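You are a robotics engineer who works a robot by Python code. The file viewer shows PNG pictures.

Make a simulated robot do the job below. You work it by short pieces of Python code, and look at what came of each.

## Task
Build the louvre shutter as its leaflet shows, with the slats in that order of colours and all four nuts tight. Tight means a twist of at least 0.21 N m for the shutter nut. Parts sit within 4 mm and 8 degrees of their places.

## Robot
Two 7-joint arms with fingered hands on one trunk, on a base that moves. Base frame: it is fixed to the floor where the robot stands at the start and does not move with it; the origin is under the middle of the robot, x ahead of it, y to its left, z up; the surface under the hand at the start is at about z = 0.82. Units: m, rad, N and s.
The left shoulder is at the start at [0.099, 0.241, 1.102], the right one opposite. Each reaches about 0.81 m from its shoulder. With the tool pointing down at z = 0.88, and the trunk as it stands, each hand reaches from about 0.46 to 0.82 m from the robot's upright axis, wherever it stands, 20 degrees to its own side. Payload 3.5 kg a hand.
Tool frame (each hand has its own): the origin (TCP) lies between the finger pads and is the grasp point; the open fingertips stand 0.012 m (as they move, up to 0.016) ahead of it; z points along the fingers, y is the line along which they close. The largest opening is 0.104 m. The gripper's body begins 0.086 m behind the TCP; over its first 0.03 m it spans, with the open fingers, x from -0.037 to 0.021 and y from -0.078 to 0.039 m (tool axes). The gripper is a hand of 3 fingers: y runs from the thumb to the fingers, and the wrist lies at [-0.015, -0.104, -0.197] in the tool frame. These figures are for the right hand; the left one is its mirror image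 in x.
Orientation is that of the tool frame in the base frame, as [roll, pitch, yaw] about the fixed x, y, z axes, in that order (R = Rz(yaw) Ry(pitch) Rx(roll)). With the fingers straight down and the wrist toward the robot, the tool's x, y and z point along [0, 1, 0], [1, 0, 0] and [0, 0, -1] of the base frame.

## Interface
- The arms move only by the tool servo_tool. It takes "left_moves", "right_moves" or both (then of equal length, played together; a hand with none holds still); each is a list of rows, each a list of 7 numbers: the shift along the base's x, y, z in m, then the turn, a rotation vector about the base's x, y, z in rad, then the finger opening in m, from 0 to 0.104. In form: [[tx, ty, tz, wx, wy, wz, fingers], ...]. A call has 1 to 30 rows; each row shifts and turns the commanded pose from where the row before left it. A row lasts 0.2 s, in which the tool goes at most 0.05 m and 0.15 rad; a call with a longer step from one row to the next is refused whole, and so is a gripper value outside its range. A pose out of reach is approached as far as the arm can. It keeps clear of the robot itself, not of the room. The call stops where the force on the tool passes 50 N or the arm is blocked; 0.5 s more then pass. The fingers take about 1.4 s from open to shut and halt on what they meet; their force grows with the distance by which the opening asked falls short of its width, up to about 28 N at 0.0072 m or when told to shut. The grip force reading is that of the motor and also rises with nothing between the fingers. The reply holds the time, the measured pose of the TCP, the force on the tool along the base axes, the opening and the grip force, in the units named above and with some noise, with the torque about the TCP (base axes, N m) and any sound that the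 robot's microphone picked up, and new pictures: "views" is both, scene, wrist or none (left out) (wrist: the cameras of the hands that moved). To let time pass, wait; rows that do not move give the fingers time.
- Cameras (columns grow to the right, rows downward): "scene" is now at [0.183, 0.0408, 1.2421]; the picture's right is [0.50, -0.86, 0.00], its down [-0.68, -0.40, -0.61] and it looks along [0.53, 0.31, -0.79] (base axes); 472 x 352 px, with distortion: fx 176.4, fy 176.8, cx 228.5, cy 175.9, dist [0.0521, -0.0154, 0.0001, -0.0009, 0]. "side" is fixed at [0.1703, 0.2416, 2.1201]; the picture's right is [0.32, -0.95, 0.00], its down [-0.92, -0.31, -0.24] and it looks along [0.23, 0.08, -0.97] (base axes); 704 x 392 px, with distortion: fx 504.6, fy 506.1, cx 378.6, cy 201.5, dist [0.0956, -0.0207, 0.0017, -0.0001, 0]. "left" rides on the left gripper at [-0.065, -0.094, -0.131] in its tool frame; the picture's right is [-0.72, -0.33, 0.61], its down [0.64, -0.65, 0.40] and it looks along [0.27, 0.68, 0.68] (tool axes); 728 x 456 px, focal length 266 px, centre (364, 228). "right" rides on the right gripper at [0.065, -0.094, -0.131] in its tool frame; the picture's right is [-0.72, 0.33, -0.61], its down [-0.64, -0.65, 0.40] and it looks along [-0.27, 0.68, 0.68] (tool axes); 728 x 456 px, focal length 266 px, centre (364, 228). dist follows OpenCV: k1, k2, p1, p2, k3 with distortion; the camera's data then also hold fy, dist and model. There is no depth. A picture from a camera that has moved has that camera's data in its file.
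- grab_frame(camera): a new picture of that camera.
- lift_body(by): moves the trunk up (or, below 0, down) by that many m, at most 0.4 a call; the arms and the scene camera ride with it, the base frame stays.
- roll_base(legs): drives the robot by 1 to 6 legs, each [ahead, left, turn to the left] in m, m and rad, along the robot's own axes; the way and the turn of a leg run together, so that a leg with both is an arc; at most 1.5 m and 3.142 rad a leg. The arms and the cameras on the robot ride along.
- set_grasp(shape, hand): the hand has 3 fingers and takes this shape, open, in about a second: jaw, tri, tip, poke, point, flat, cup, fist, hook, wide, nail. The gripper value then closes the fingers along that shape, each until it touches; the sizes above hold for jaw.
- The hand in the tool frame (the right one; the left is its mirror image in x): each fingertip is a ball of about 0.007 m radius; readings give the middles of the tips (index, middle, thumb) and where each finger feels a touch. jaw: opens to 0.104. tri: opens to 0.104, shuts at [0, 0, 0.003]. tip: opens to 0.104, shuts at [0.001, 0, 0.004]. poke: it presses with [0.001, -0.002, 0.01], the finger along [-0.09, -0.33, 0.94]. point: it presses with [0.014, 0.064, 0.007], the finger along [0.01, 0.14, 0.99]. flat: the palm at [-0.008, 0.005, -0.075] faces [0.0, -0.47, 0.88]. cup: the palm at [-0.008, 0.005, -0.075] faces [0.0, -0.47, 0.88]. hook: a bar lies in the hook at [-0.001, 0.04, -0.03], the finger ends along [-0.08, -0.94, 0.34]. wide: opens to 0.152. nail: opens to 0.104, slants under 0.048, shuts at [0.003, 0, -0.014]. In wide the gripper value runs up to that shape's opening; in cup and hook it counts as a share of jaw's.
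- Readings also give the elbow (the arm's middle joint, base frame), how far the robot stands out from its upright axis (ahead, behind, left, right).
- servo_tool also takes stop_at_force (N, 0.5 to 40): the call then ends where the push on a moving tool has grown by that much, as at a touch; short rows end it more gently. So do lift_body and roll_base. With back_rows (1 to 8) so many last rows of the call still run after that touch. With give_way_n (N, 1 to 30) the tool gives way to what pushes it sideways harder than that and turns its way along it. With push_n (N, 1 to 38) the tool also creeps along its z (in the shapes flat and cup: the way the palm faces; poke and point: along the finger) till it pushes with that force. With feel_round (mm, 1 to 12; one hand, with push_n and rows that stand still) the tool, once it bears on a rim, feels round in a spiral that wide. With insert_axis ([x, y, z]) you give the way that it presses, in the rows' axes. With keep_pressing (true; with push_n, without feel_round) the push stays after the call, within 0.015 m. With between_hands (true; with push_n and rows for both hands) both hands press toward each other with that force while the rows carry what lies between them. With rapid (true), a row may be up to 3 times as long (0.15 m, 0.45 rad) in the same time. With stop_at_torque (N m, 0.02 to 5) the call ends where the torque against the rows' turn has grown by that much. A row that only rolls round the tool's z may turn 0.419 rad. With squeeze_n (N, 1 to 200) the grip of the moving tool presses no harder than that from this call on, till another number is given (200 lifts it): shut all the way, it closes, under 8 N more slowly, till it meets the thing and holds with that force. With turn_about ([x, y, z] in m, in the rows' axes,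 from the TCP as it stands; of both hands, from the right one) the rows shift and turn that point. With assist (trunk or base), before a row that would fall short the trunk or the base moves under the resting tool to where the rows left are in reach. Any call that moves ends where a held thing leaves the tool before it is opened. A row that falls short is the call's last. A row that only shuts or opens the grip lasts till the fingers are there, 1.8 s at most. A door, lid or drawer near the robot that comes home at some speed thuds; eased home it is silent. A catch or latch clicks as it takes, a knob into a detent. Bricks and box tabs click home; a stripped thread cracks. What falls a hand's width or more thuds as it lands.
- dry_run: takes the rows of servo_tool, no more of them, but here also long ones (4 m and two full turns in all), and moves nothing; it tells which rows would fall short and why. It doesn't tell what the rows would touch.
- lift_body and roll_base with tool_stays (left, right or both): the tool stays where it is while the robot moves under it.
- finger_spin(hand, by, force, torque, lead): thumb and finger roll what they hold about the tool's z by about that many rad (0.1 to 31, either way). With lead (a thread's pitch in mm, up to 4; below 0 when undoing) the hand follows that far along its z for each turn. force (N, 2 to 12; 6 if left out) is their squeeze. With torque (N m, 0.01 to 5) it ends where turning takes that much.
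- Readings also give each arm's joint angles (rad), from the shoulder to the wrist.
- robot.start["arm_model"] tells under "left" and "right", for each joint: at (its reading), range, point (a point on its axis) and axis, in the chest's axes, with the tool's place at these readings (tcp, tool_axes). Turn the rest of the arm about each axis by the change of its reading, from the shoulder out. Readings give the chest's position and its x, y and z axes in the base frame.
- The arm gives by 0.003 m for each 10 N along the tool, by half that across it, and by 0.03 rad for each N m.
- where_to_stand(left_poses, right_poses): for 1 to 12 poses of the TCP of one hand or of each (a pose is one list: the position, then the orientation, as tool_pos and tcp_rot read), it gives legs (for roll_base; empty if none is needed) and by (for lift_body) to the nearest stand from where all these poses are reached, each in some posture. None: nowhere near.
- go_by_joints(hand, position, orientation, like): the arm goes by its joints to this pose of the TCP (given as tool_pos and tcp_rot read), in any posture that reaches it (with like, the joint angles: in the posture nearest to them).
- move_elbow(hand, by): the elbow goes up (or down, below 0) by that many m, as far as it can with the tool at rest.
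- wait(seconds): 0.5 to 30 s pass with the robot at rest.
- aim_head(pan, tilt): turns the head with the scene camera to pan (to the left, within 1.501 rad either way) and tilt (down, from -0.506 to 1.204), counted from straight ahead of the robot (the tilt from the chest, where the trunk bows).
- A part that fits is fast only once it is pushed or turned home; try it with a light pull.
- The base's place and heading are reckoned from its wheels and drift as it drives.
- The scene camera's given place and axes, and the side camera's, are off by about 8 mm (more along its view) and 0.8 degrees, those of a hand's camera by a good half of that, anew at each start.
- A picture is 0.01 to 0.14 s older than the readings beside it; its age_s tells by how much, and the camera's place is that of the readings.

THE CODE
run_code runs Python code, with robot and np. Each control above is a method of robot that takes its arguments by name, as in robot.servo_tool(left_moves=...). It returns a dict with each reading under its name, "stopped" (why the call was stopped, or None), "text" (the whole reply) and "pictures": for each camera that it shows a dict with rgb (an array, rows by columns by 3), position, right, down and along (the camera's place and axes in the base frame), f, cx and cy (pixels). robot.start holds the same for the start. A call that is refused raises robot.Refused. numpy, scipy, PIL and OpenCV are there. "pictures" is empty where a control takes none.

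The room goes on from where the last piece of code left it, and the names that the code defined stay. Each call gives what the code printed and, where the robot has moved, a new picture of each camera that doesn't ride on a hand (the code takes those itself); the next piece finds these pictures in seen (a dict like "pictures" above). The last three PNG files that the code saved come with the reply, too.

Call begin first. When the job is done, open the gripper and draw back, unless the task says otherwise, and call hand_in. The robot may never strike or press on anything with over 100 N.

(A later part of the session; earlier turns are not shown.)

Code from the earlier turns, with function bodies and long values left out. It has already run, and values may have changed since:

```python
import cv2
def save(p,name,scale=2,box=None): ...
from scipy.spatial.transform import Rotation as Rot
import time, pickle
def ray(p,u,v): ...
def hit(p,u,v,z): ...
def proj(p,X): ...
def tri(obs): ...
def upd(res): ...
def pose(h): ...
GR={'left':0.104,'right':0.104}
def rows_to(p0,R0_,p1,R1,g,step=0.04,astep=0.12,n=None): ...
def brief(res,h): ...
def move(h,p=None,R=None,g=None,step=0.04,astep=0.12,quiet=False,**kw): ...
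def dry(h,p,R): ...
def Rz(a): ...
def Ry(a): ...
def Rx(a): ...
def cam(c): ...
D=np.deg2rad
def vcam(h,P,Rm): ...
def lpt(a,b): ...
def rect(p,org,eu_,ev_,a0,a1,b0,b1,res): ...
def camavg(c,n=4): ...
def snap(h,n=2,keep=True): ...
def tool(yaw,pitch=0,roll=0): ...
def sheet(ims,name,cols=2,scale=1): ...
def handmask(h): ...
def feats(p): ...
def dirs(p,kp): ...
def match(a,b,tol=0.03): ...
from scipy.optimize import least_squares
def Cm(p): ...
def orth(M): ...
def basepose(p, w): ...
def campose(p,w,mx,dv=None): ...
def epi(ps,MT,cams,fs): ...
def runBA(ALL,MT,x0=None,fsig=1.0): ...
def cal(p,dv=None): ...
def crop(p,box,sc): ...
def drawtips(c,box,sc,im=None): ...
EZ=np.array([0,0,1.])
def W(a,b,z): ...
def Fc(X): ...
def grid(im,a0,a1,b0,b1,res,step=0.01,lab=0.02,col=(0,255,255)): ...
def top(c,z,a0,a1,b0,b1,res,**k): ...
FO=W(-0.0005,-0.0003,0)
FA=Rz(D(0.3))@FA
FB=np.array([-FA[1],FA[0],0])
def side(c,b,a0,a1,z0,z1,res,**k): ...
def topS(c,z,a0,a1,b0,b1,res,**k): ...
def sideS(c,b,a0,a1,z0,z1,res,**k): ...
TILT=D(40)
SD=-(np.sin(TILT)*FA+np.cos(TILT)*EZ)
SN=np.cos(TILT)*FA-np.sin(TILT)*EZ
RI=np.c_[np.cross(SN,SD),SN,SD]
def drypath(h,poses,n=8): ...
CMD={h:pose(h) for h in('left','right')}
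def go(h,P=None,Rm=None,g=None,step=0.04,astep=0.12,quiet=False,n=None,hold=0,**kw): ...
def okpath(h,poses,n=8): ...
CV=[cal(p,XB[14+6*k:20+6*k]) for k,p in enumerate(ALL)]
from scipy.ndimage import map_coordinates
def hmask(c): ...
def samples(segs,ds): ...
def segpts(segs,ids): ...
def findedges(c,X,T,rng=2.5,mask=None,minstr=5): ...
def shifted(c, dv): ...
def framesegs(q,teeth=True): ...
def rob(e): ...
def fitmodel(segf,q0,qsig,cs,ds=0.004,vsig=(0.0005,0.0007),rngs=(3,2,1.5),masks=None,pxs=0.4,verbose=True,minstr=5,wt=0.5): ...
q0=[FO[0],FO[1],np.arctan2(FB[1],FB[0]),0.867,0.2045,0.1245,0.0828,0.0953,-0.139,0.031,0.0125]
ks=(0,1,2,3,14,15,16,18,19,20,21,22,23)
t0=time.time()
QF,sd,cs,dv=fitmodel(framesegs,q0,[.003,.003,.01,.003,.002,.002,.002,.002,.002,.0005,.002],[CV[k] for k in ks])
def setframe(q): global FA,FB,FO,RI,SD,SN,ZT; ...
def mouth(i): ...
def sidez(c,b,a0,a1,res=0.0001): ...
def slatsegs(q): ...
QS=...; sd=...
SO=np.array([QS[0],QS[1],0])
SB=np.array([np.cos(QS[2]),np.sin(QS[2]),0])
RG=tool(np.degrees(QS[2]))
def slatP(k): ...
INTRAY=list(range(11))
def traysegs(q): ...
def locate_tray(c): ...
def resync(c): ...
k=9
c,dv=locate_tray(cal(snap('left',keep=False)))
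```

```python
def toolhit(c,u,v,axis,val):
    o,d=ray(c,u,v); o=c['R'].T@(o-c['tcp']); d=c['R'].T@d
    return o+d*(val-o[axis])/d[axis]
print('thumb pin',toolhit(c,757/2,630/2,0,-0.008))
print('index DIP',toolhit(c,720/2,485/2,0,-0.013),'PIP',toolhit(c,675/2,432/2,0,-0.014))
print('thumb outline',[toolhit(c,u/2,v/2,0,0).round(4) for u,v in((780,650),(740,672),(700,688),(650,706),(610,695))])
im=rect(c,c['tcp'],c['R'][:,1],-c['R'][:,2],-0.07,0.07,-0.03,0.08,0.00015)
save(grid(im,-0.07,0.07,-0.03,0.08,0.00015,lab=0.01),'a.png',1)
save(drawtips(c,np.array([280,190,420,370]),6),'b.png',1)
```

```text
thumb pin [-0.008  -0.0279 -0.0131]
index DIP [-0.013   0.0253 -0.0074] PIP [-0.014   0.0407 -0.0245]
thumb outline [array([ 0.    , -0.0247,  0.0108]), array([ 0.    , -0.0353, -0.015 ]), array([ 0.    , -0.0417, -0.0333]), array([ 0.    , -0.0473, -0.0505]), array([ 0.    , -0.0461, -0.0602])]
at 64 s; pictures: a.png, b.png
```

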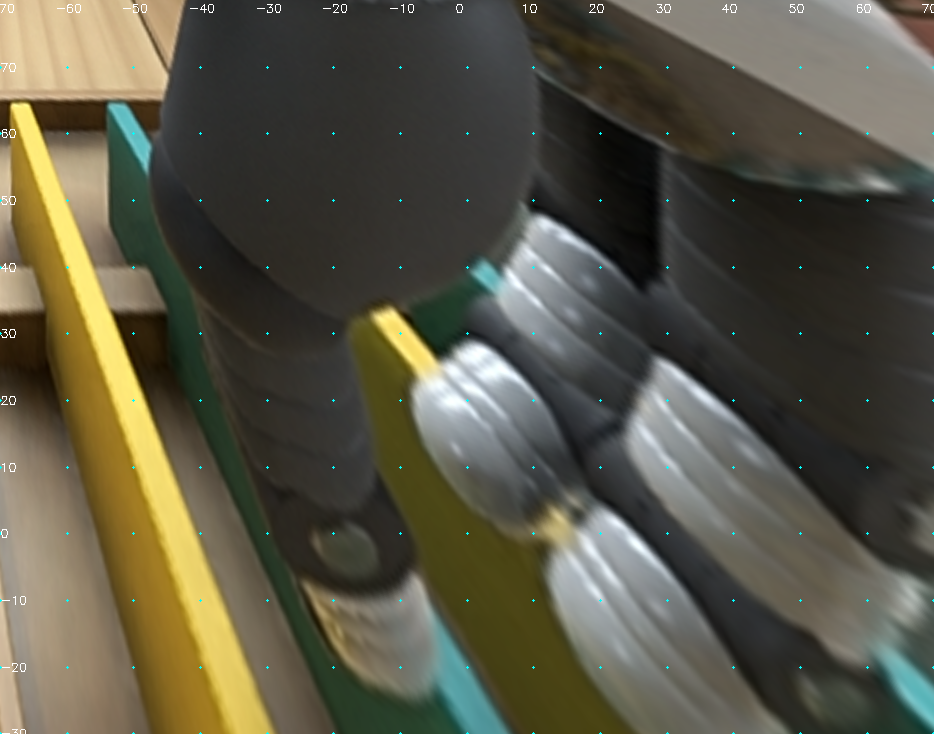

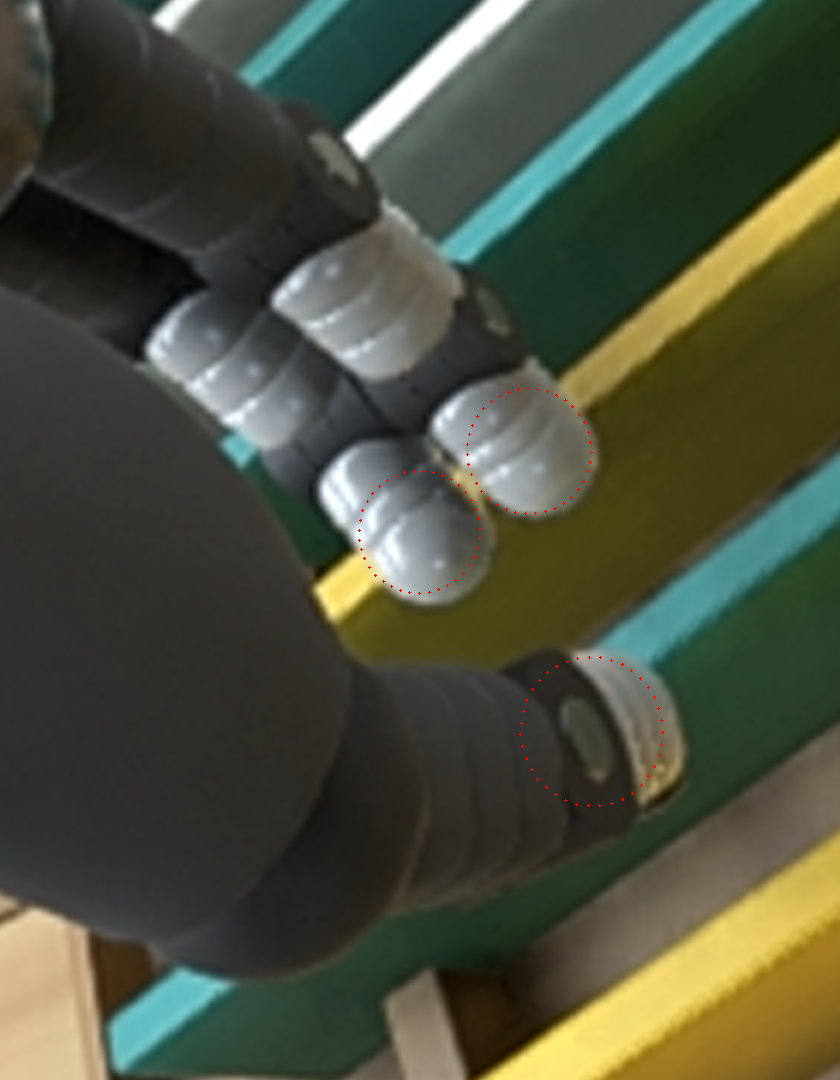

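```python
go('left',slatP(k)+0.882*EZ,RG,g=0.012,hold=2)
res=go('left',slatP(k)+0.862*EZ,RG,step=0.004,stop_at_force=3)
c1,dv=locate_tray(cal(snap('left',keep=False))); print(dv*1000,resync(c1))
if not res['stopped']:
    res=go('left',g=0.0,hold=2,squeeze_n=14)
    print(res['text'])
    c2=cal(snap('left',keep=False))
    sheet([crop(c1,(280,150,600,420),2.5),crop(c2,(280,150,600,420),2.5)],'l.png')
```

```text
left t 65.4 pos [0.1939 0.65   0.8829] err mm [-1.4 -0.8  0.9] mrad [ 3. -0. -2.] F [-0.01, 0.19, 0.02] w 0.0095 gf 0.1 | stop: None 
left t 66.9 pos [0.1944 0.649  0.8639] err mm [-0.9 -1.8  1.9] mrad [ 1.  2. -2.] F [-0.9, -0.3, 0.7] w 0.0107 gf 0.0 | stop: None 
[ 0.2287  0.7832 -0.4529 -0.213   0.7882 -0.1852] (array([-0.9, -0.9,  1.9]), array([ 1.5,  1.3, -3.4]))
left t 68.7 pos [0.1941 0.6504 0.8628] err mm [-0.3  0.4 -1.1] mrad [ 1. -1.  1.] F [0.83, 0.36, 0.38] w 0.0029 gf 14.2 | stop: None 
t: 68.7
left_tool_pos: [0.1941, 0.6504, 0.8628]
left_tcp_rot: [3.14, -0.002, 2.197]
left_force: [2.3, -0.8, 0.2]
left_mean force: [0.83, 0.36, 0.38]
left_moment: [0.02, -0.01, -0.02]
left_gripper_width: 0.0029
left_finger_force: 14.2
left_shape: jaw
left_fingertips: [[-0.0054, 0.0083, 0.0039], [0.0101, 0.0094, 0.0039], [-0.0001, -0.0089, 0.0031]]
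left_touch: [[-0.0058, 0.0039, 0.0045], [0.0113, 0.0041, 0.0035], [-0.0004, -0.0029, 0.0021]]
left_joint angles: [2.41, 2.541, -1.468, 2.004, 1.307, -1.475, -0.012]
left_elbow: [-0.0775, 0.4368, 0.9216]
right_tool_pos: [0.549, -0.1989, 1.0001]
right_tcp_rot: [-3.14, 0.003, 1.828]
right_force: [1.1, 0.0, 1.1]
right_mean force: [-0.16, -0.26, -0.13]
right_moment: [-0.02, 0.01, -0.01]
right_gripper_width: 0.1035
right_finger_force: 0.1
right_shape: jaw
right_fingertips: [[0.0067, 0.0574, 0.0034], [-0.0111, 0.0593, 0.0033], [0.0002, -0.0589, 0.0026]]
right_joint angles: [1.717, 0.775, -0.801, 1.991, 1.225, -1.791, 0.744]
right_elbow: [0.3509, -0.4382, 1.025]
left joints allow a turn about the tool's z of: [2.967, -2.793]
trunk travel left (down, up): [-0.141, 0.613]
robot x, y, heading: [-0.0025, 0.0002, -0.002]
stands out: [0.628, 0.24, 0.695, 0.513]
chest position: [0.1056, 0.0006, 1.0454]
chest axes: [[0.9567, 0.0, -0.2912], [0.0, 1.0, -0.0001], [0.2912, 0.0, 0.9567]]
head pan, tilt: [0.525, 0.911]
at 69 s; pictures: scene, side, l.png
```

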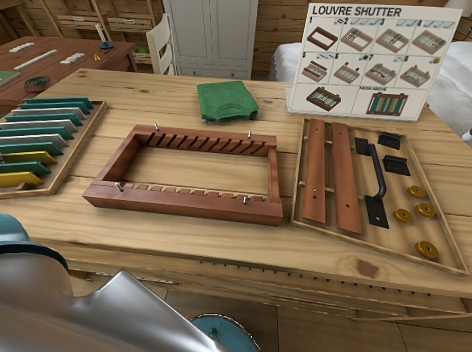

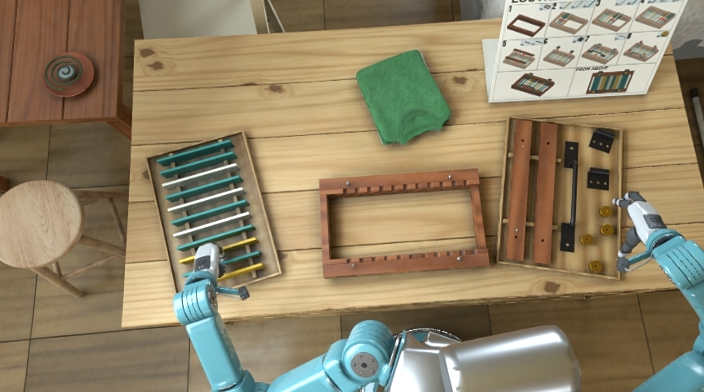

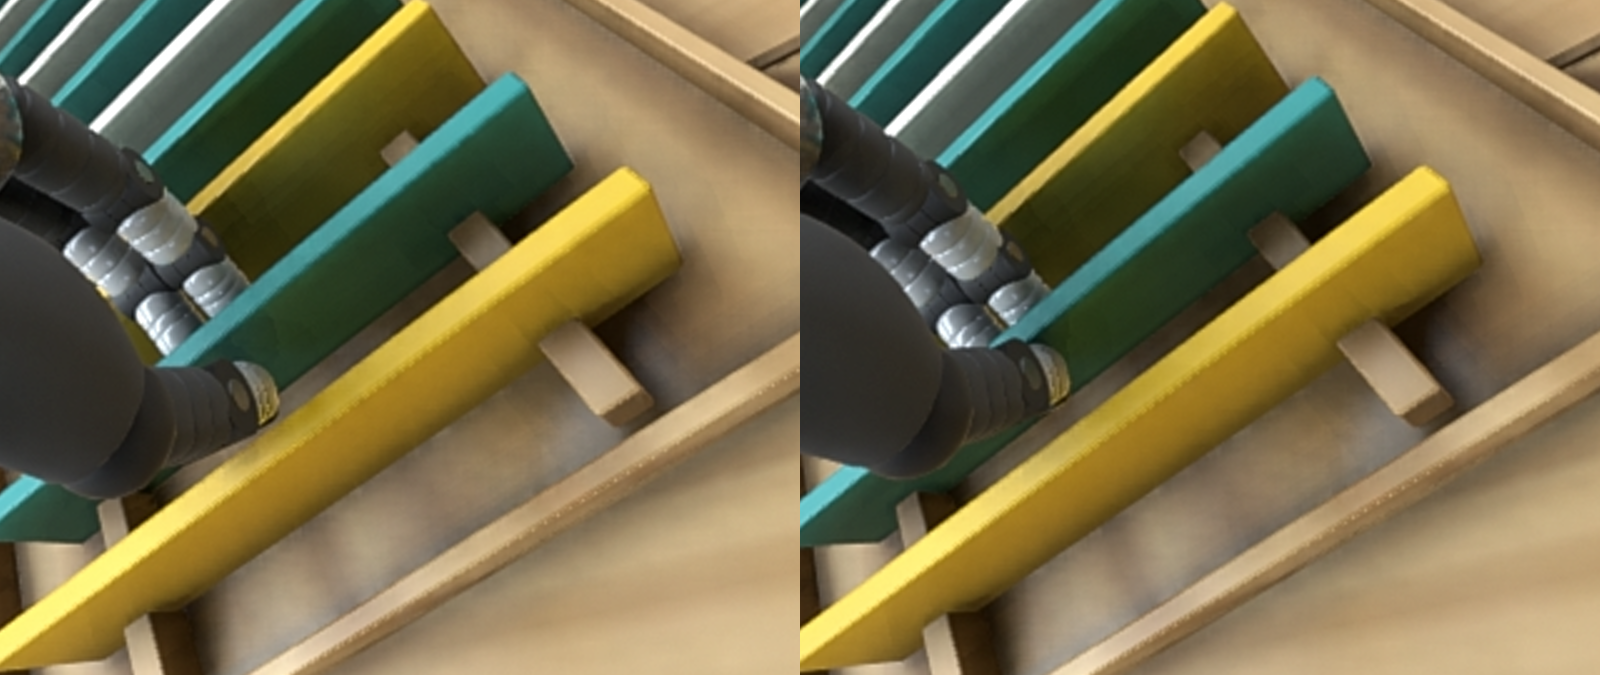

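```python
go('left',slatP(k)+0.885*EZ,RG,step=0.006,quiet=True)
go('left',slatP(k)+0.93*EZ,RG,step=0.015)
INTRAY.remove(k)
SL,STH,SH=0.0937,0.0032,0.040
def slatpose(q): return np.array(q[:3]),Rot.from_rotvec(q[3:6]).as_matrix()   # top-edge centre and axes in the tool frame
def heldsegs_tool(q):
    o,Rm=slatpose(q); f=lambda x,y,z:o+Rm@np.array([x,y,z]); S=[]
    S.append((f(-SL+.002,STH,0),f(SL-.002,STH,0)));S.append((f(-SL+.002,-STH,0),f(SL-.002,-STH,0)))
    S.append((f(-SL+.002,-STH,SH),f(SL-.002,-STH,SH)))
    for e in(-1,1):
        for j in range(3): S.append((f(e*SL,-STH*.5,0),f(e*SL,STH*.5,0)))
        for j in range(2): S.append((f(e*SL,-STH,.002),f(e*SL,-STH,SH-.002)))
    return S
def toolcam(c):
    d=dict(c); d['position']=c['R'].T@(c['position']-c['tcp'])
    for k_ in('right','down','along'): d[k_]=c['R'].T@c[k_]
    d['tcp']=np.zeros(3); d['R']=np.eye(3); return d
HM_L=np.full((456,728),255,np.uint8); cv2.fillPoly(HM_L,[np.array([(0,205),(275,162),(345,205),(384,262),(392,315),(365,330),(325,347),(300,340),(220,320),(100,456),(0,456)],np.int32)],0)
def fitheld(c,q0=(0,0,-0.0045,0,0,0)):
    ct=toolcam(c)
    q,sd,_,_=fitmodel(heldsegs_tool,q0,[.002,.001,.002,.08,.02,.02],[ct],ds=0.003,vsig=(1e-6,1e-6),rngs=(5,3,2,1.5),masks=[HM_L],minstr=8)
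    return q,sd
def overlay(c,segs,box,sc,col=(255,0,0),im=None,ds=0.002):
    if im is None: im=crop(c,box,sc)
    X,T=segpts(segs,samples(segs,ds)); uv=(proj(c,X)-np.array(box[:2]))*sc
    for q in uv:
        if np.all(np.abs(q)<1e4): cv2.circle(im,(int(round(q[0])),int(round(q[1]))),1,col,-1)
    return im
c=cal(snap('left',keep=False)); QH,sd=fitheld(c); print(QH*1000,sd*1000); print(c['state']['left_touch'])
save(overlay(toolcam(c),heldsegs_tool(QH),(260,150,540,390),5),'l.png',1)
```

```text
left t 71.6 pos [0.1935 0.6505 0.9287] err mm [-1.8 -0.3 -1.3] mrad [ 1. -1. -2.] F [0.4, 0.2, -0.3] w 0.0031 gf 14.0 | stop: None 
n [179] med [0.13]
[ 0.4225 -1.1704 -3.9611 -4.51   -5.3871  2.3349] [0.2326 0.2937 0.4054 3.7169 5.111  3.3033]
[[-0.0065, 0.003, 0.004], [0.0109, 0.0022, 0.0041], [0.0, -0.0046, 0.0014]]
at 72 s; pictures: scene, side, l.png
```

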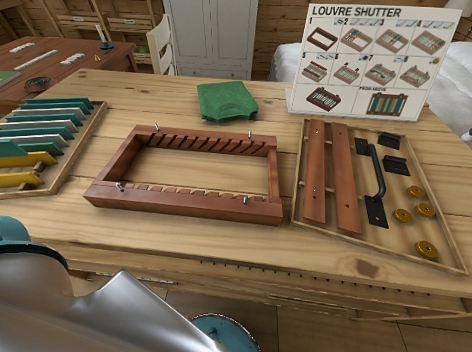

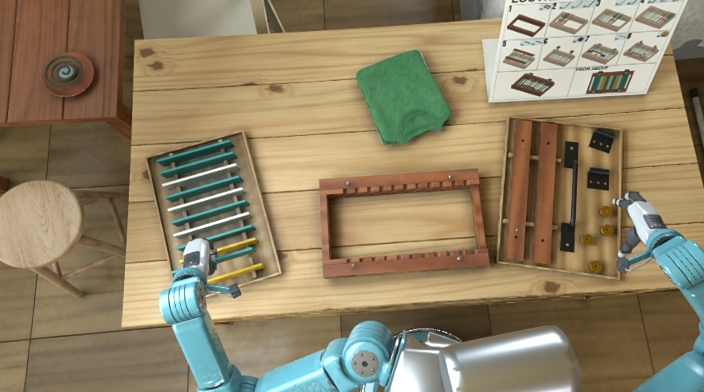

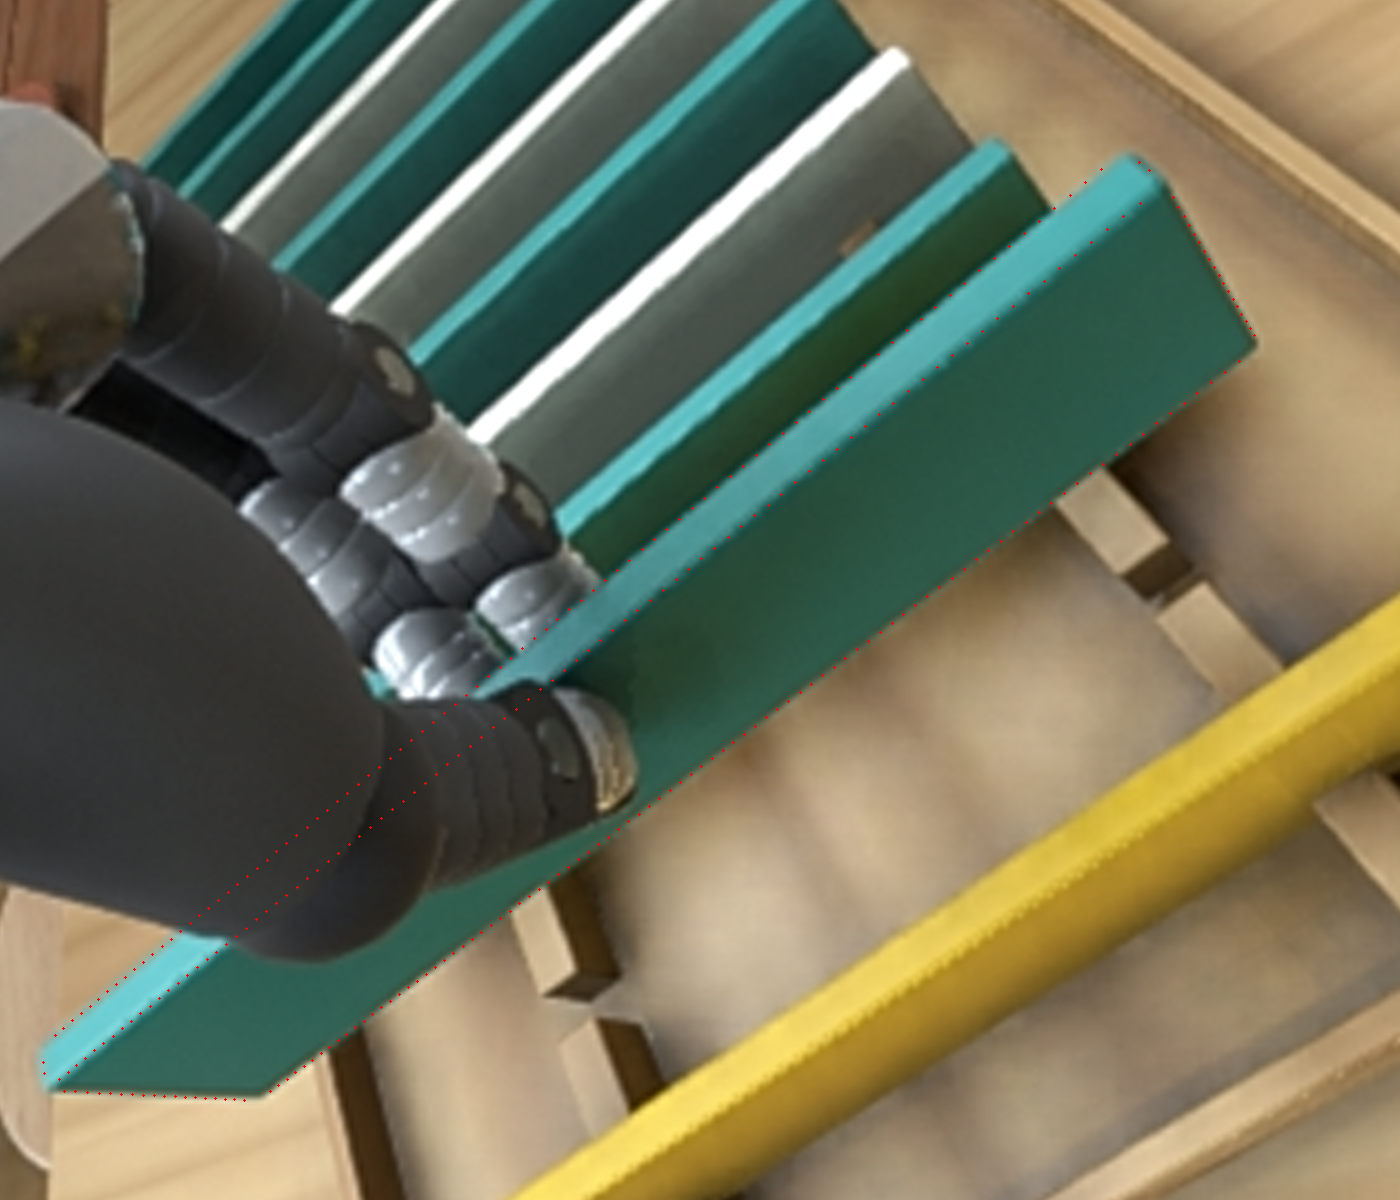

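```python
def slot_tool(i,d,q):
    # d: depth of the slat's bottom edge past the mouth, along the slot
    o,Rh=slatpose(q); Rm=RI@Rh.T; top_=mouth(i)+(d-SH)*SD
    return top_-Rm@o,Rm
def heldmask(c,q):
    o,Rm=slatpose(q); X=np.array([o+Rm@np.array([x,y,z]) for x in(-SL-.003,SL+.003) for y in(-.006,.006) for z in(-.003,SH+.003)])
    m=HM_L.copy(); cv2.fillConvexPoly(m,cv2.convexHull(proj(toolcam(c),X).astype(np.int32)),0); return m
PLACED=[]
def fsegs(q):
    qq=QF.copy(); qq[:3]+=q; return framesegs(qq)
def locate_frame(c,mask,rngs=(3,2,1.5)):
    q,sd,cs,dv=fitmodel(fsegs,[0,0,0],[1e-6]*3,[c],ds=0.003,vsig=(0.001,0.0012),masks=[mask],rngs=rngs)
    return cs[0],dv[0]
def slat_err(c,q,i):
    o,Rh=slatpose(q); Rs=c['R']@Rh; T=c['tcp']+c['R']@o
    out=[]
    for e in(-1,1):
        Bm=T+Rs@np.array([e*SL,0,SH]); out.append(RI.T@(Bm-mouth(i))-[e*SL,0,0])
    return np.array(out)*1000,np.degrees(Rot.from_matrix(RI.T@Rs).as_rotvec())
i=0
P1,R1=slot_tool(i,-0.008,QH)
way=[(slatP(k)+0.955*EZ,RG),(np.array([0.38,0.50,0.955]),tool(-30,5)),(P1+0.04*EZ,R1),(P1,R1)]
print(okpath('left',way,7))
```

```text
True
at 72 s; pictures: scene, side
```

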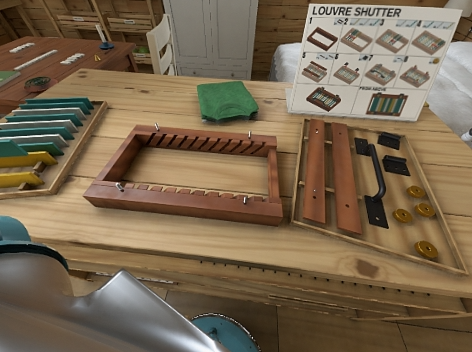

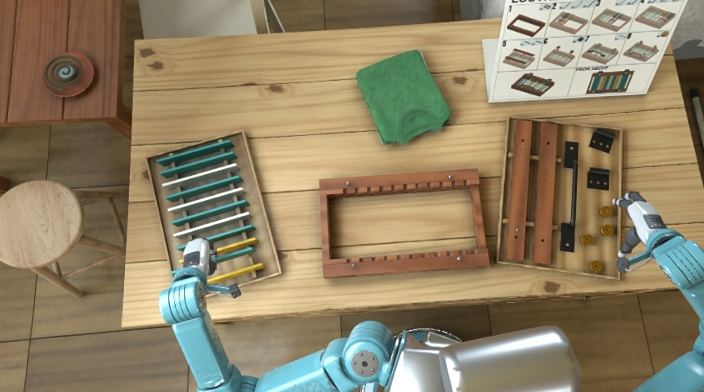

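```python
for P,Rm in way[:-1]:
    res=go('left',P,Rm,step=0.03,astep=0.1)
    if res['stopped']: break
else:
    res=go('left',*way[-1],step=0.01,stop_at_force=3)
    c=cal(snap('left',keep=False)); QH,sd=fitheld(c,QH); print(QH*1000)
    c,dv=locate_frame(c,heldmask(c,QH)); print(dv*1000,resync(c)); print(slat_err(c,QH,i)); print(c['state']['left_joint angles'])
    im=overlay(toolcam(c),heldsegs_tool(QH),(260,130,600,420),4.5)
    save(overlay(c,framesegs(QF),(260,130,600,420),4.5,(0,255,0),im),'l.png',1)
```

```text
left t 72.8 pos [0.1957 0.65   0.9553] err mm [ 0.4 -0.8  0.3] mrad [ 3. -0. -2.] F [0.1, 0.8, -0.3] w 0.0031 gf 14.1 | stop: None 
left t 75.7 pos [0.3809 0.498  0.955 ] err mm [ 0.9 -2.   0. ] mrad [-2. -3. -1.] F [-1.2, -0.2, -0.4] w 0.0026 gf 14.1 | stop: None 
left t 78.0 pos [0.3933 0.3614 0.9393] err mm [ 1.1 -0.7 -0.8] mrad [5. 2. 1.] F [0.2, -0.6, -0.1] w 0.0026 gf 13.8 | stop: None 
left t 80.0 pos [0.3926 0.3614 0.8989] err mm [ 0.4 -0.7 -1.2] mrad [2. 0. 3.] F [1.0, -0.6, -0.2] w 0.0026 gf 14.1 | stop: None 
n [177] med [0.22]
[-0.1153 -0.3788 -3.6764 33.3378  3.7681  5.191 ]
n [256] med [0.1]
[ 0.1921 -0.1443 -0.5412 -1.3485 -1.6766 -0.0671] (array([ 0.6, -1.4, -1.1]), array([ 0.9, -1.8,  2.7]))
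(array([[-0.1829,  1.2152, -7.0163],
       [-0.1902,  1.1426, -8.6692]]), array([ 2.1789,  0.5049, -0.0318]))
[2.086, 1.286, -1.48, 2.183, 1.766, -1.826, -0.255]
at 81 s; pictures: scene, side, l.png
```

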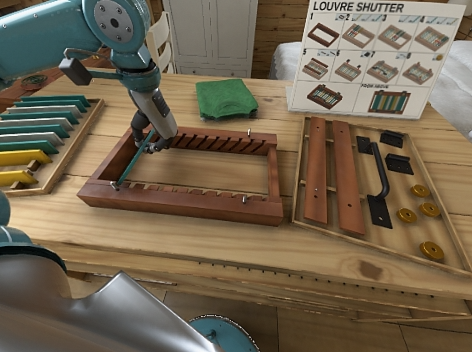

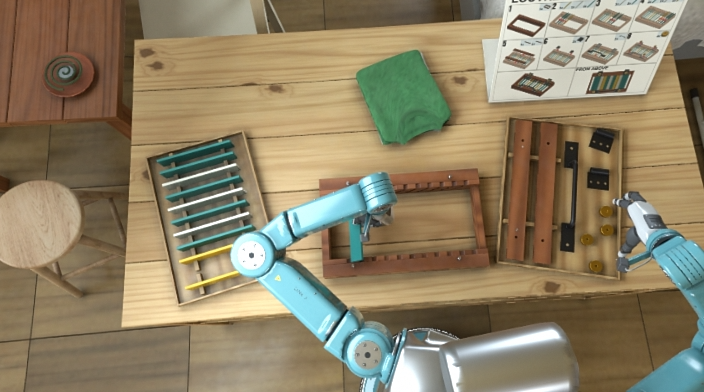

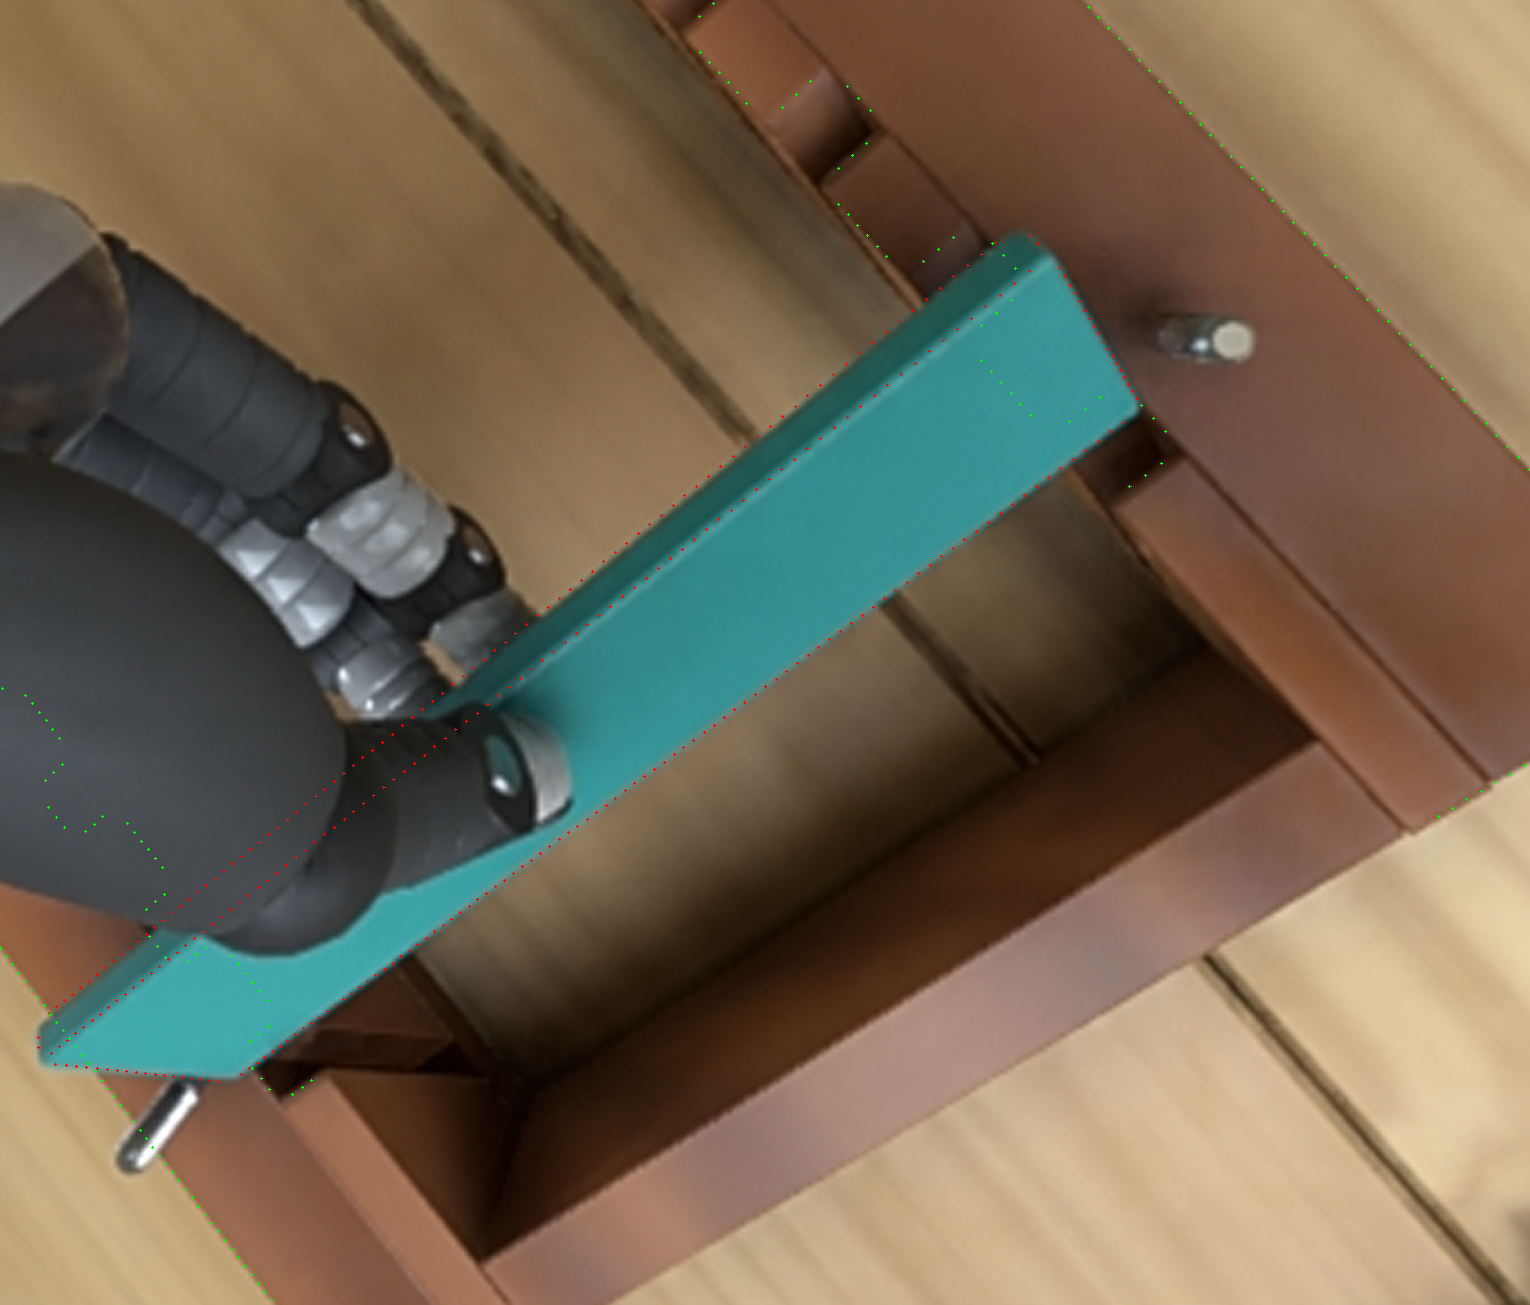

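```python
QH=np.array([0.0001,-0.0006,-0.0038,0.025,0.0,0.004])
go('left',*slot_tool(i,-0.005,QH),n=2)
res=go('left',*slot_tool(i,0.012,QH),step=0.003,stop_at_force=2.5)
c=cal(snap('left',keep=False)); print(c['state']['left_mean force'])
c,dv=locate_frame(c,heldmask(c,QH)); print(dv*1000,resync(c)); print(slat_err(c,QH,i))
save(crop(c,(260,130,600,420),4),'l.png',1)
```

```text
left t 81.2 pos [0.3912 0.3663 0.8966] err mm [-0.5  2.1 -1.6] mrad [ 1.  2. -1.] F [-0.7, -0.1, -0.1] w 0.0026 gf 14.1 | stop: None 
left t 82.8 pos [0.3861 0.3751 0.8857] err mm [-1.3  0.9  0.5] mrad [ 3.  1. -5.] F [-0.4, -0.4, 0.3] w 0.0031 gf 14.0 | stop: None 
[-0.04, -0.04, -0.21]
n [257] med [0.09]
[ 0.8155  0.2677 -0.452  -0.7284 -1.2782  1.4037] (array([-0.3,  0.3, -0.4]), array([ 1.7,  1.1, -2. ]))
(array([[-0.1372, -0.2671, 12.699 ],
       [-0.1376,  0.0707, 12.5071]]), array([0.1119, 0.0588, 0.1032]))
at 83 s; pictures: scene, side, l.png
```

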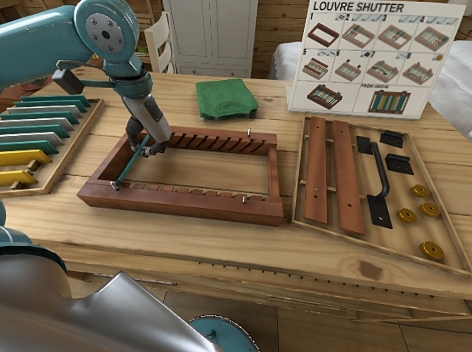

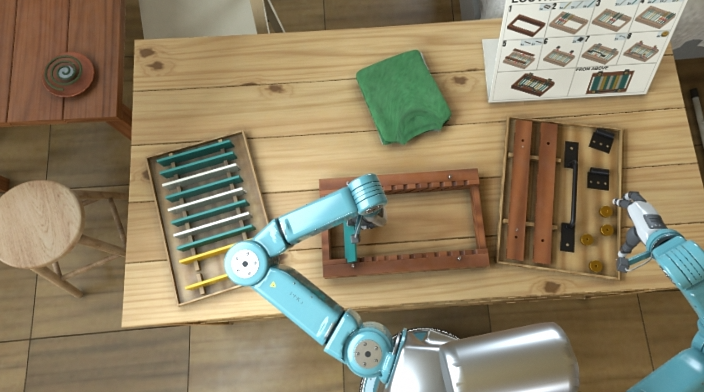

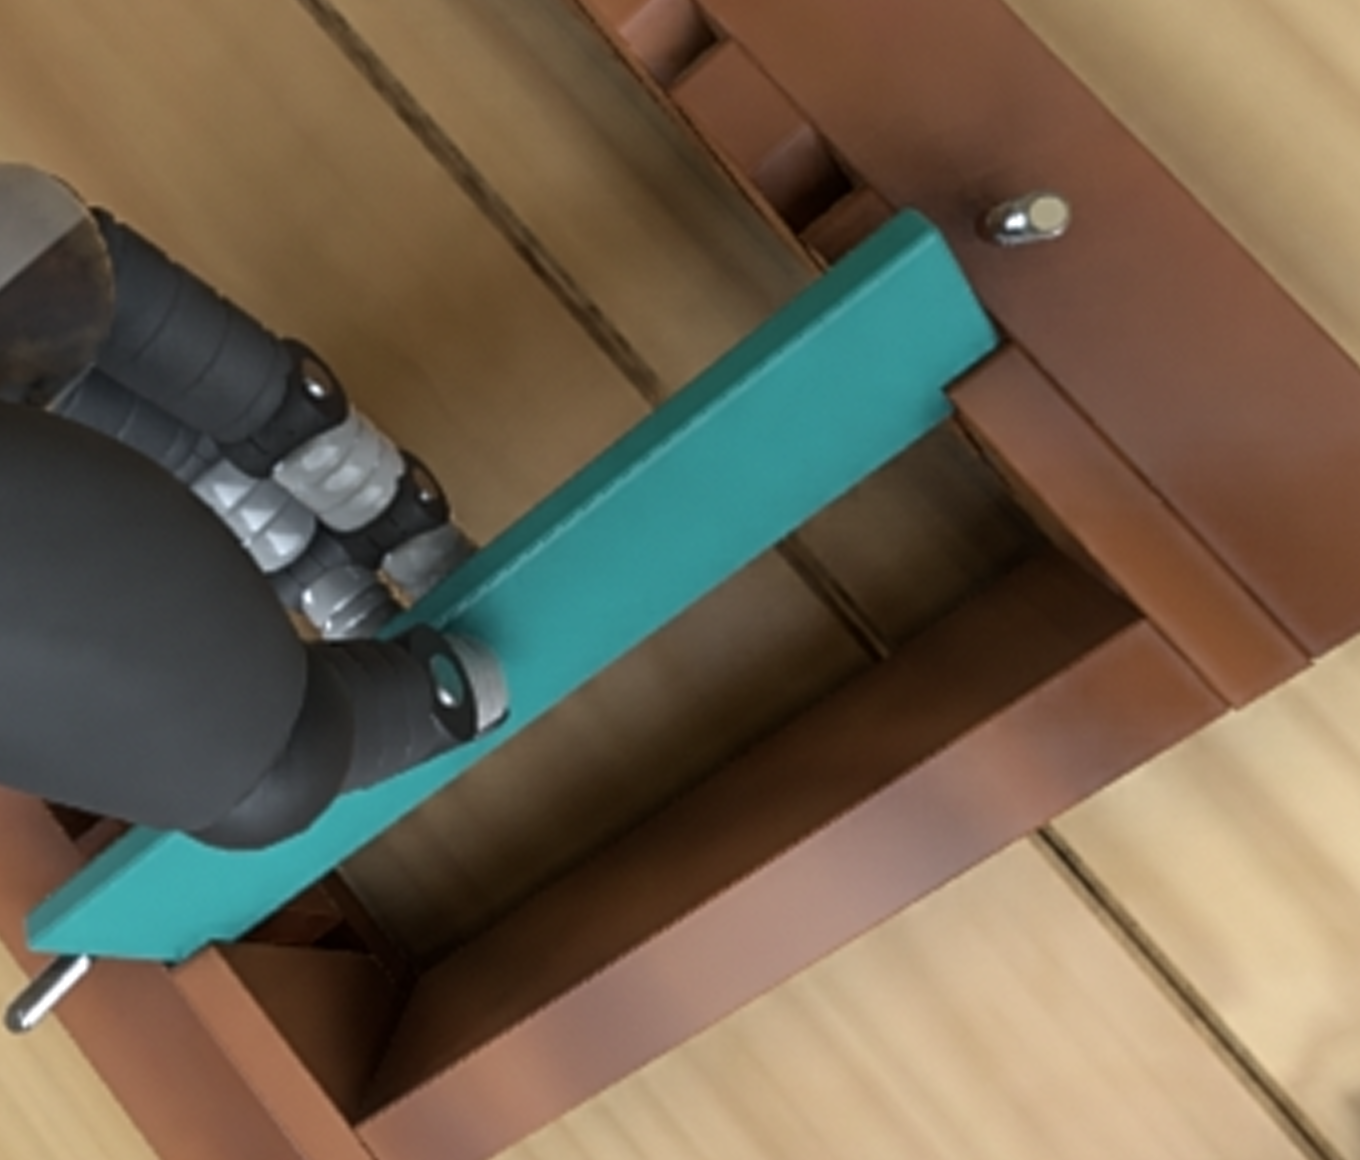

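```python
res=go('left',*slot_tool(i,0.047,QH),step=0.003,stop_at_force=2.5)
c=cal(snap('left',keep=False)); print(c['state']['left_mean force'])
c,dv=locate_frame(c,heldmask(c,QH)); print(dv*1000,resync(c)); er=slat_err(c,QH,i); print(er)
ims=[crop(c,(260,130,600,420),2.3)]
if er[0][:,2].min()>40:
    go('left',g=0.013,hold=2)
    go('left',CMD['left'][0]-0.03*SD,step=0.008,stop_at_force=3)
    c=cal(snap('left',keep=False)); ims.append(crop(c,(260,130,600,420),2.3))
    PLACED.append(i)
sheet(ims,'l.png')
```

```text
left t 86.0 pos [0.3768 0.3947 0.8595] err mm [-1.9 -0.3  1.1] mrad [ 3.  1. -3.] F [-0.1, -0.2, -1.4] w 0.0031 gf 13.6 | stop: None 
[0.23, -0.26, -0.3]
n [253] med [0.12]
[ 0.6732 -0.4367 -0.3337 -0.5995 -0.6026  0.978 ] (array([-0.5, -0.8,  0. ]), array([ 2.2,  0.6, -1.8]))
(array([[-0.7466,  0.1849, 46.7881],
       [-0.7469,  0.4059, 46.5345]]), array([0.1317, 0.0776, 0.0675]))
left t 87.9 pos [0.3769 0.3944 0.8596] err mm [-1.3  0.2  1.2] mrad [ 1.  1. -2.] F [0.01, 0.03, 0.05] w 0.0132 gf 0.0 | stop: None 
left t 89.5 pos [0.3865 0.3783 0.8819] err mm [0.8 1.9 0.5] mrad [ 1.  0. -3.] F [-0.5, -0.2, -0.4] w 0.0132 gf 0.0 | stop: None
at 90 s; pictures: scene, side, l.png
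```

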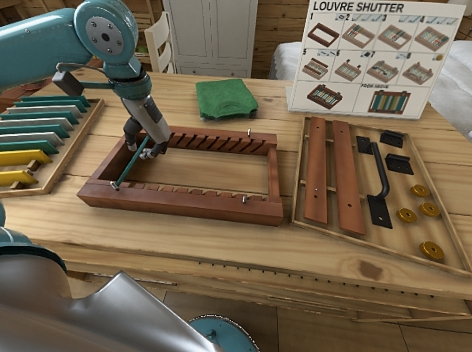

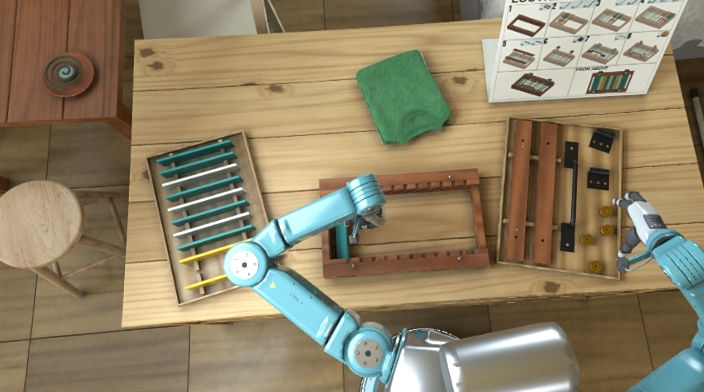

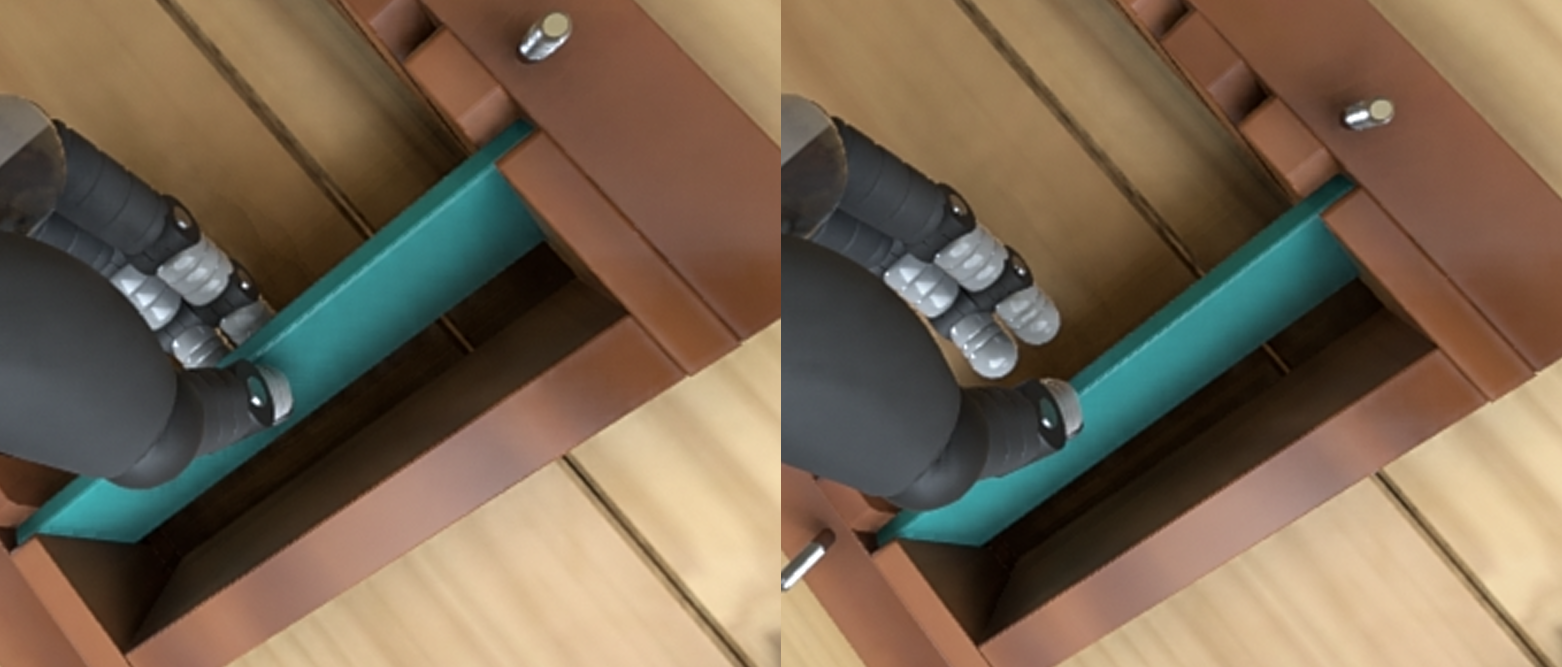

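```python
def seated_segs(i,d):
    T=mouth(i)+(d-SH)*SD
    S=[(T+s*STH*SN-0.08*FB,T+s*STH*SN+0.08*FB) for s in(-1,1)]
    return S
c,dv=locate_frame(c,hmask(c)); resync(c)
print(fitmodel(lambda q:seated_segs(0,q[0])+[(mouth(0)+q[0]*SD-STH*SN-0.08*FB,mouth(0)+q[0]*SD-STH*SN+0.08*FB)],[0.047],[0.003],[c],vsig=(1e-6,1e-6))[:2])
class Halt(Exception): pass
def must(res):
    if res['stopped']: raise Halt(res['stopped'])
    return res
def path(h,way,step=0.035,astep=0.12,**kw):
    n=max(1,28//len(way))
    if not okpath(h,way,n): raise Halt('reach')
    for P,Rm in way: must(go(h,P,Rm,step=step,astep=astep,quiet=True,**kw))
MID=(np.array([0.38,0.50,0.955]),tool(-30,5))
def pick(k,frm=True,zh=0.945):
    global QH
    way=[]
    if frm: way=[(np.r_[CMD['left'][0][:2],0.925],CMD['left'][1]),(MID[0]-0.01*EZ,MID[1])]
    GR['left']=0.012
    path('left',way+[(slatP(k)+0.91*EZ,RG),(slatP(k)+0.884*EZ,RG)])
    c,dv=locate_tray(cal(snap('left',keep=False))); print('tray',(dv*1000).round(1),resync(c),c['state']['left_gripper_width'])
    if np.abs(dv[:3]).max()>0.003: raise Halt('tray fit')
    must(go('left',slatP(k)+0.879*EZ,RG,quiet=True))
    must(go('left',slatP(k)+0.8625*EZ,RG,step=0.004,stop_at_force=3,quiet=True))
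    c1,dv=locate_tray(cal(snap('left',keep=False))); resync(c1)
    q0=np.r_[c1['R'].T@(slatP(k)+QS[3]*EZ-c1['tcp']),Rot.from_matrix(c1['R'].T@RG).as_rotvec()]
    res=must(go('left',g=0.0,hold=2,squeeze_n=14,quiet=True)); print('grip',res['left_gripper_width'],res['left_finger_force'],res.get('left_touch'),res['left_mean force'])
    if len(res.get('left_touch',[]))<2: raise Halt('no grip')
    must(go('left',slatP(k)+0.885*EZ,RG,step=0.006,quiet=True))
    INTRAY.remove(k)
    q0[1]=-0.0006;q0[3]=0.015;q0[5]=0.003
    QH=q0; print('q0',(q0*1000).round(1))
    must(go('left',slatP(k)+0.915*EZ,RG,step=0.015,quiet=True))
    return q0
def fitheld2(c,q0):
    q,sd,_,_=fitmodel(heldsegs_tool,q0,[.0006,.001,.0004,.05,.003,.015],[toolcam(c)],ds=0.003,vsig=(1e-6,1e-6),rngs=(4,2.5,1.5),masks=[HM_L],minstr=8)
    return q
def carry(i,extra=[]):
    P1,R1=slot_tool(i,-0.008,QH)
    path('left',extra+[MID,(P1+0.04*EZ,R1)],step=0.03,astep=0.1)
    must(go('left',P1,R1,step=0.01,stop_at_force=3,quiet=True))
def align(i):
    global QH
    c=cal(snap('left',keep=False)); QH=fitheld2(c,QH); print('held',(QH*1000).round(1))
    c,dv=locate_frame(c,heldmask(c,QH)); er=slat_err(c,QH,i); print('frame',(dv*1000).round(1),resync(c),'err',er[0].round(1).tolist(),er[1].round(1),c['state']['left_joint angles'])
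    if np.abs(dv[:3]).max()>0.003: raise Halt('frame fit')
    im=overlay(toolcam(c),heldsegs_tool(QH),(260,130,600,420),2.3,ds=0.004)
    return overlay(c,framesegs(QF),(260,130,600,420),2.3,(0,255,0),im,ds=0.004)
def insert(i,dmax=0.047):
    must(go('left',*slot_tool(i,-0.005,QH),n=2,quiet=True))
    c=cal(snap('left',keep=False)); c,dv=locate_frame(c,heldmask(c,QH)); resync(c); print('pre',slat_err(c,QH,i)[0].round(1).tolist())
    must(go('left',*slot_tool(i,-0.004,QH),n=1,quiet=True))
    must(go('left',*slot_tool(i,0.012,QH),step=0.003,stop_at_force=2.5,quiet=True))
    res=go('left',*slot_tool(i,dmax,QH),step=0.004,stop_at_force=2.5,quiet=True)
    c=cal(snap('left',keep=False)); c,dv=locate_frame(c,heldmask(c,QH)); resync(c); er=slat_err(c,QH,i); print('in',er[0].round(1).tolist(),c['state']['left_mean force'])
    if er[0][:,2].min()<dmax*1000-4: raise Halt('not deep')
    must(go('left',g=0.012,hold=2,quiet=True))
    must(go('left',CMD['left'][0]-0.03*SD,step=0.008,stop_at_force=3,quiet=True))
    PLACED.append(i)
    c=cal(snap('left',keep=False)); c,dv=locate_frame(c,hmask(c)); resync(c); print('after',(dv*1000).round(1))
    return crop(c,(260,130,600,420),2.3)
pick(7); carry(1,[(slatP(7)+0.945*EZ,RG)]); save(align(1),'l.png',2)
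```

```text
n [259] med [0.1]
n [36] med [0.52]
(array([0.0457]), array([0.0002]))
tray [ 0.3  0.5  0.2  0.6  0.3 -0.8] (array([ 1.1, -0.1,  2. ]), array([ 1.8, -2.7, -0.9])) 0.0147
left t 98.8 pos [0.2487 0.6907 0.8631] err mm [-0.8  0.4  0.6] mrad [-0. -5.  2.] F [-1.6, -1.3, 0.3] w 0.0141 gf 0.1 | stop: stopped in row 5 (left hand): the force on the tool changed by as much as was asked; the commanded pose now lies on the row's line, as far along as the tool got 
Traceback (most recent call last):
  File "code33", line 64, in <module>
    pick(7); carry(1,[(slatP(7)+0.945*EZ,RG)]); save(align(1),'l.png',2)
    ~~~~^^^
  File "code33", line 26, in pick
    must(go('left',slatP(k)+0.8625*EZ,RG,step=0.004,stop_at_force=3,quiet=True))
    ~~~~^^^^^^^^^^^^^^^^^^^^^^^^^^^^^^^^^^^^^^^^^^^^^^^^^^^^^^^^^^^^^^^^^^^^^^^^
  File "code33", line 10, in must
    if res['stopped']: raise Halt(res['stopped'])
                       ^^^^^^^^^^^^^^^^^^^^^^^^^^
Halt: stopped in row 5 (left hand): the force on the tool changed by as much as was asked; the commanded pose now lies on the row's line, as far along as the tool got
at 99 s; pictures: scene, side
```

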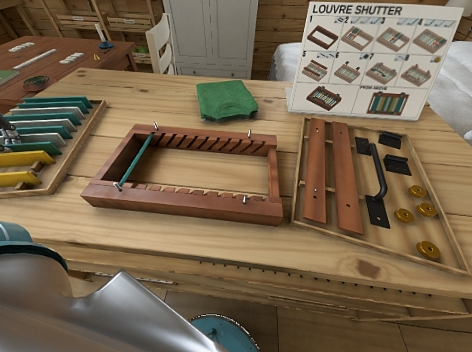

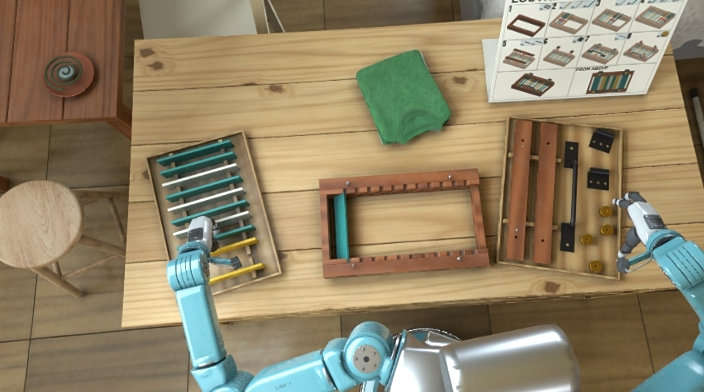

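```python
k=7
c1,dv=locate_tray(cal(snap('left',keep=False))); print(dv*1000,resync(c1)); print(c1['state'].get('left_touch'),c1['state']['left_mean force'],c1['state']['left_fingertips'])
print(RG.T@(c1['tcp']-slatP(k)-QS[3]*EZ))
save(overlay(c1,traysegs(0),(260,130,600,420),4,ds=0.004),'l.png',1)
```

```text
[ 0.1524 -0.2896  0.0312 -0.2056  1.1053 -0.991 ] (array([0.1, 0. , 0.3]), array([ 0.6,  1.4, -0.9]))
[None, [0.0116, 0.0353, -0.0042], None] [-1.47, -0.9, 0.26] [[-0.0066, 0.0127, 0.0036], [0.0113, 0.0123, 0.0037], [-0.0006, -0.0139, 0.002]]
[ 0.0008 -0.0004  0.0038]
at 99 s; pictures: scene, side, l.png
```

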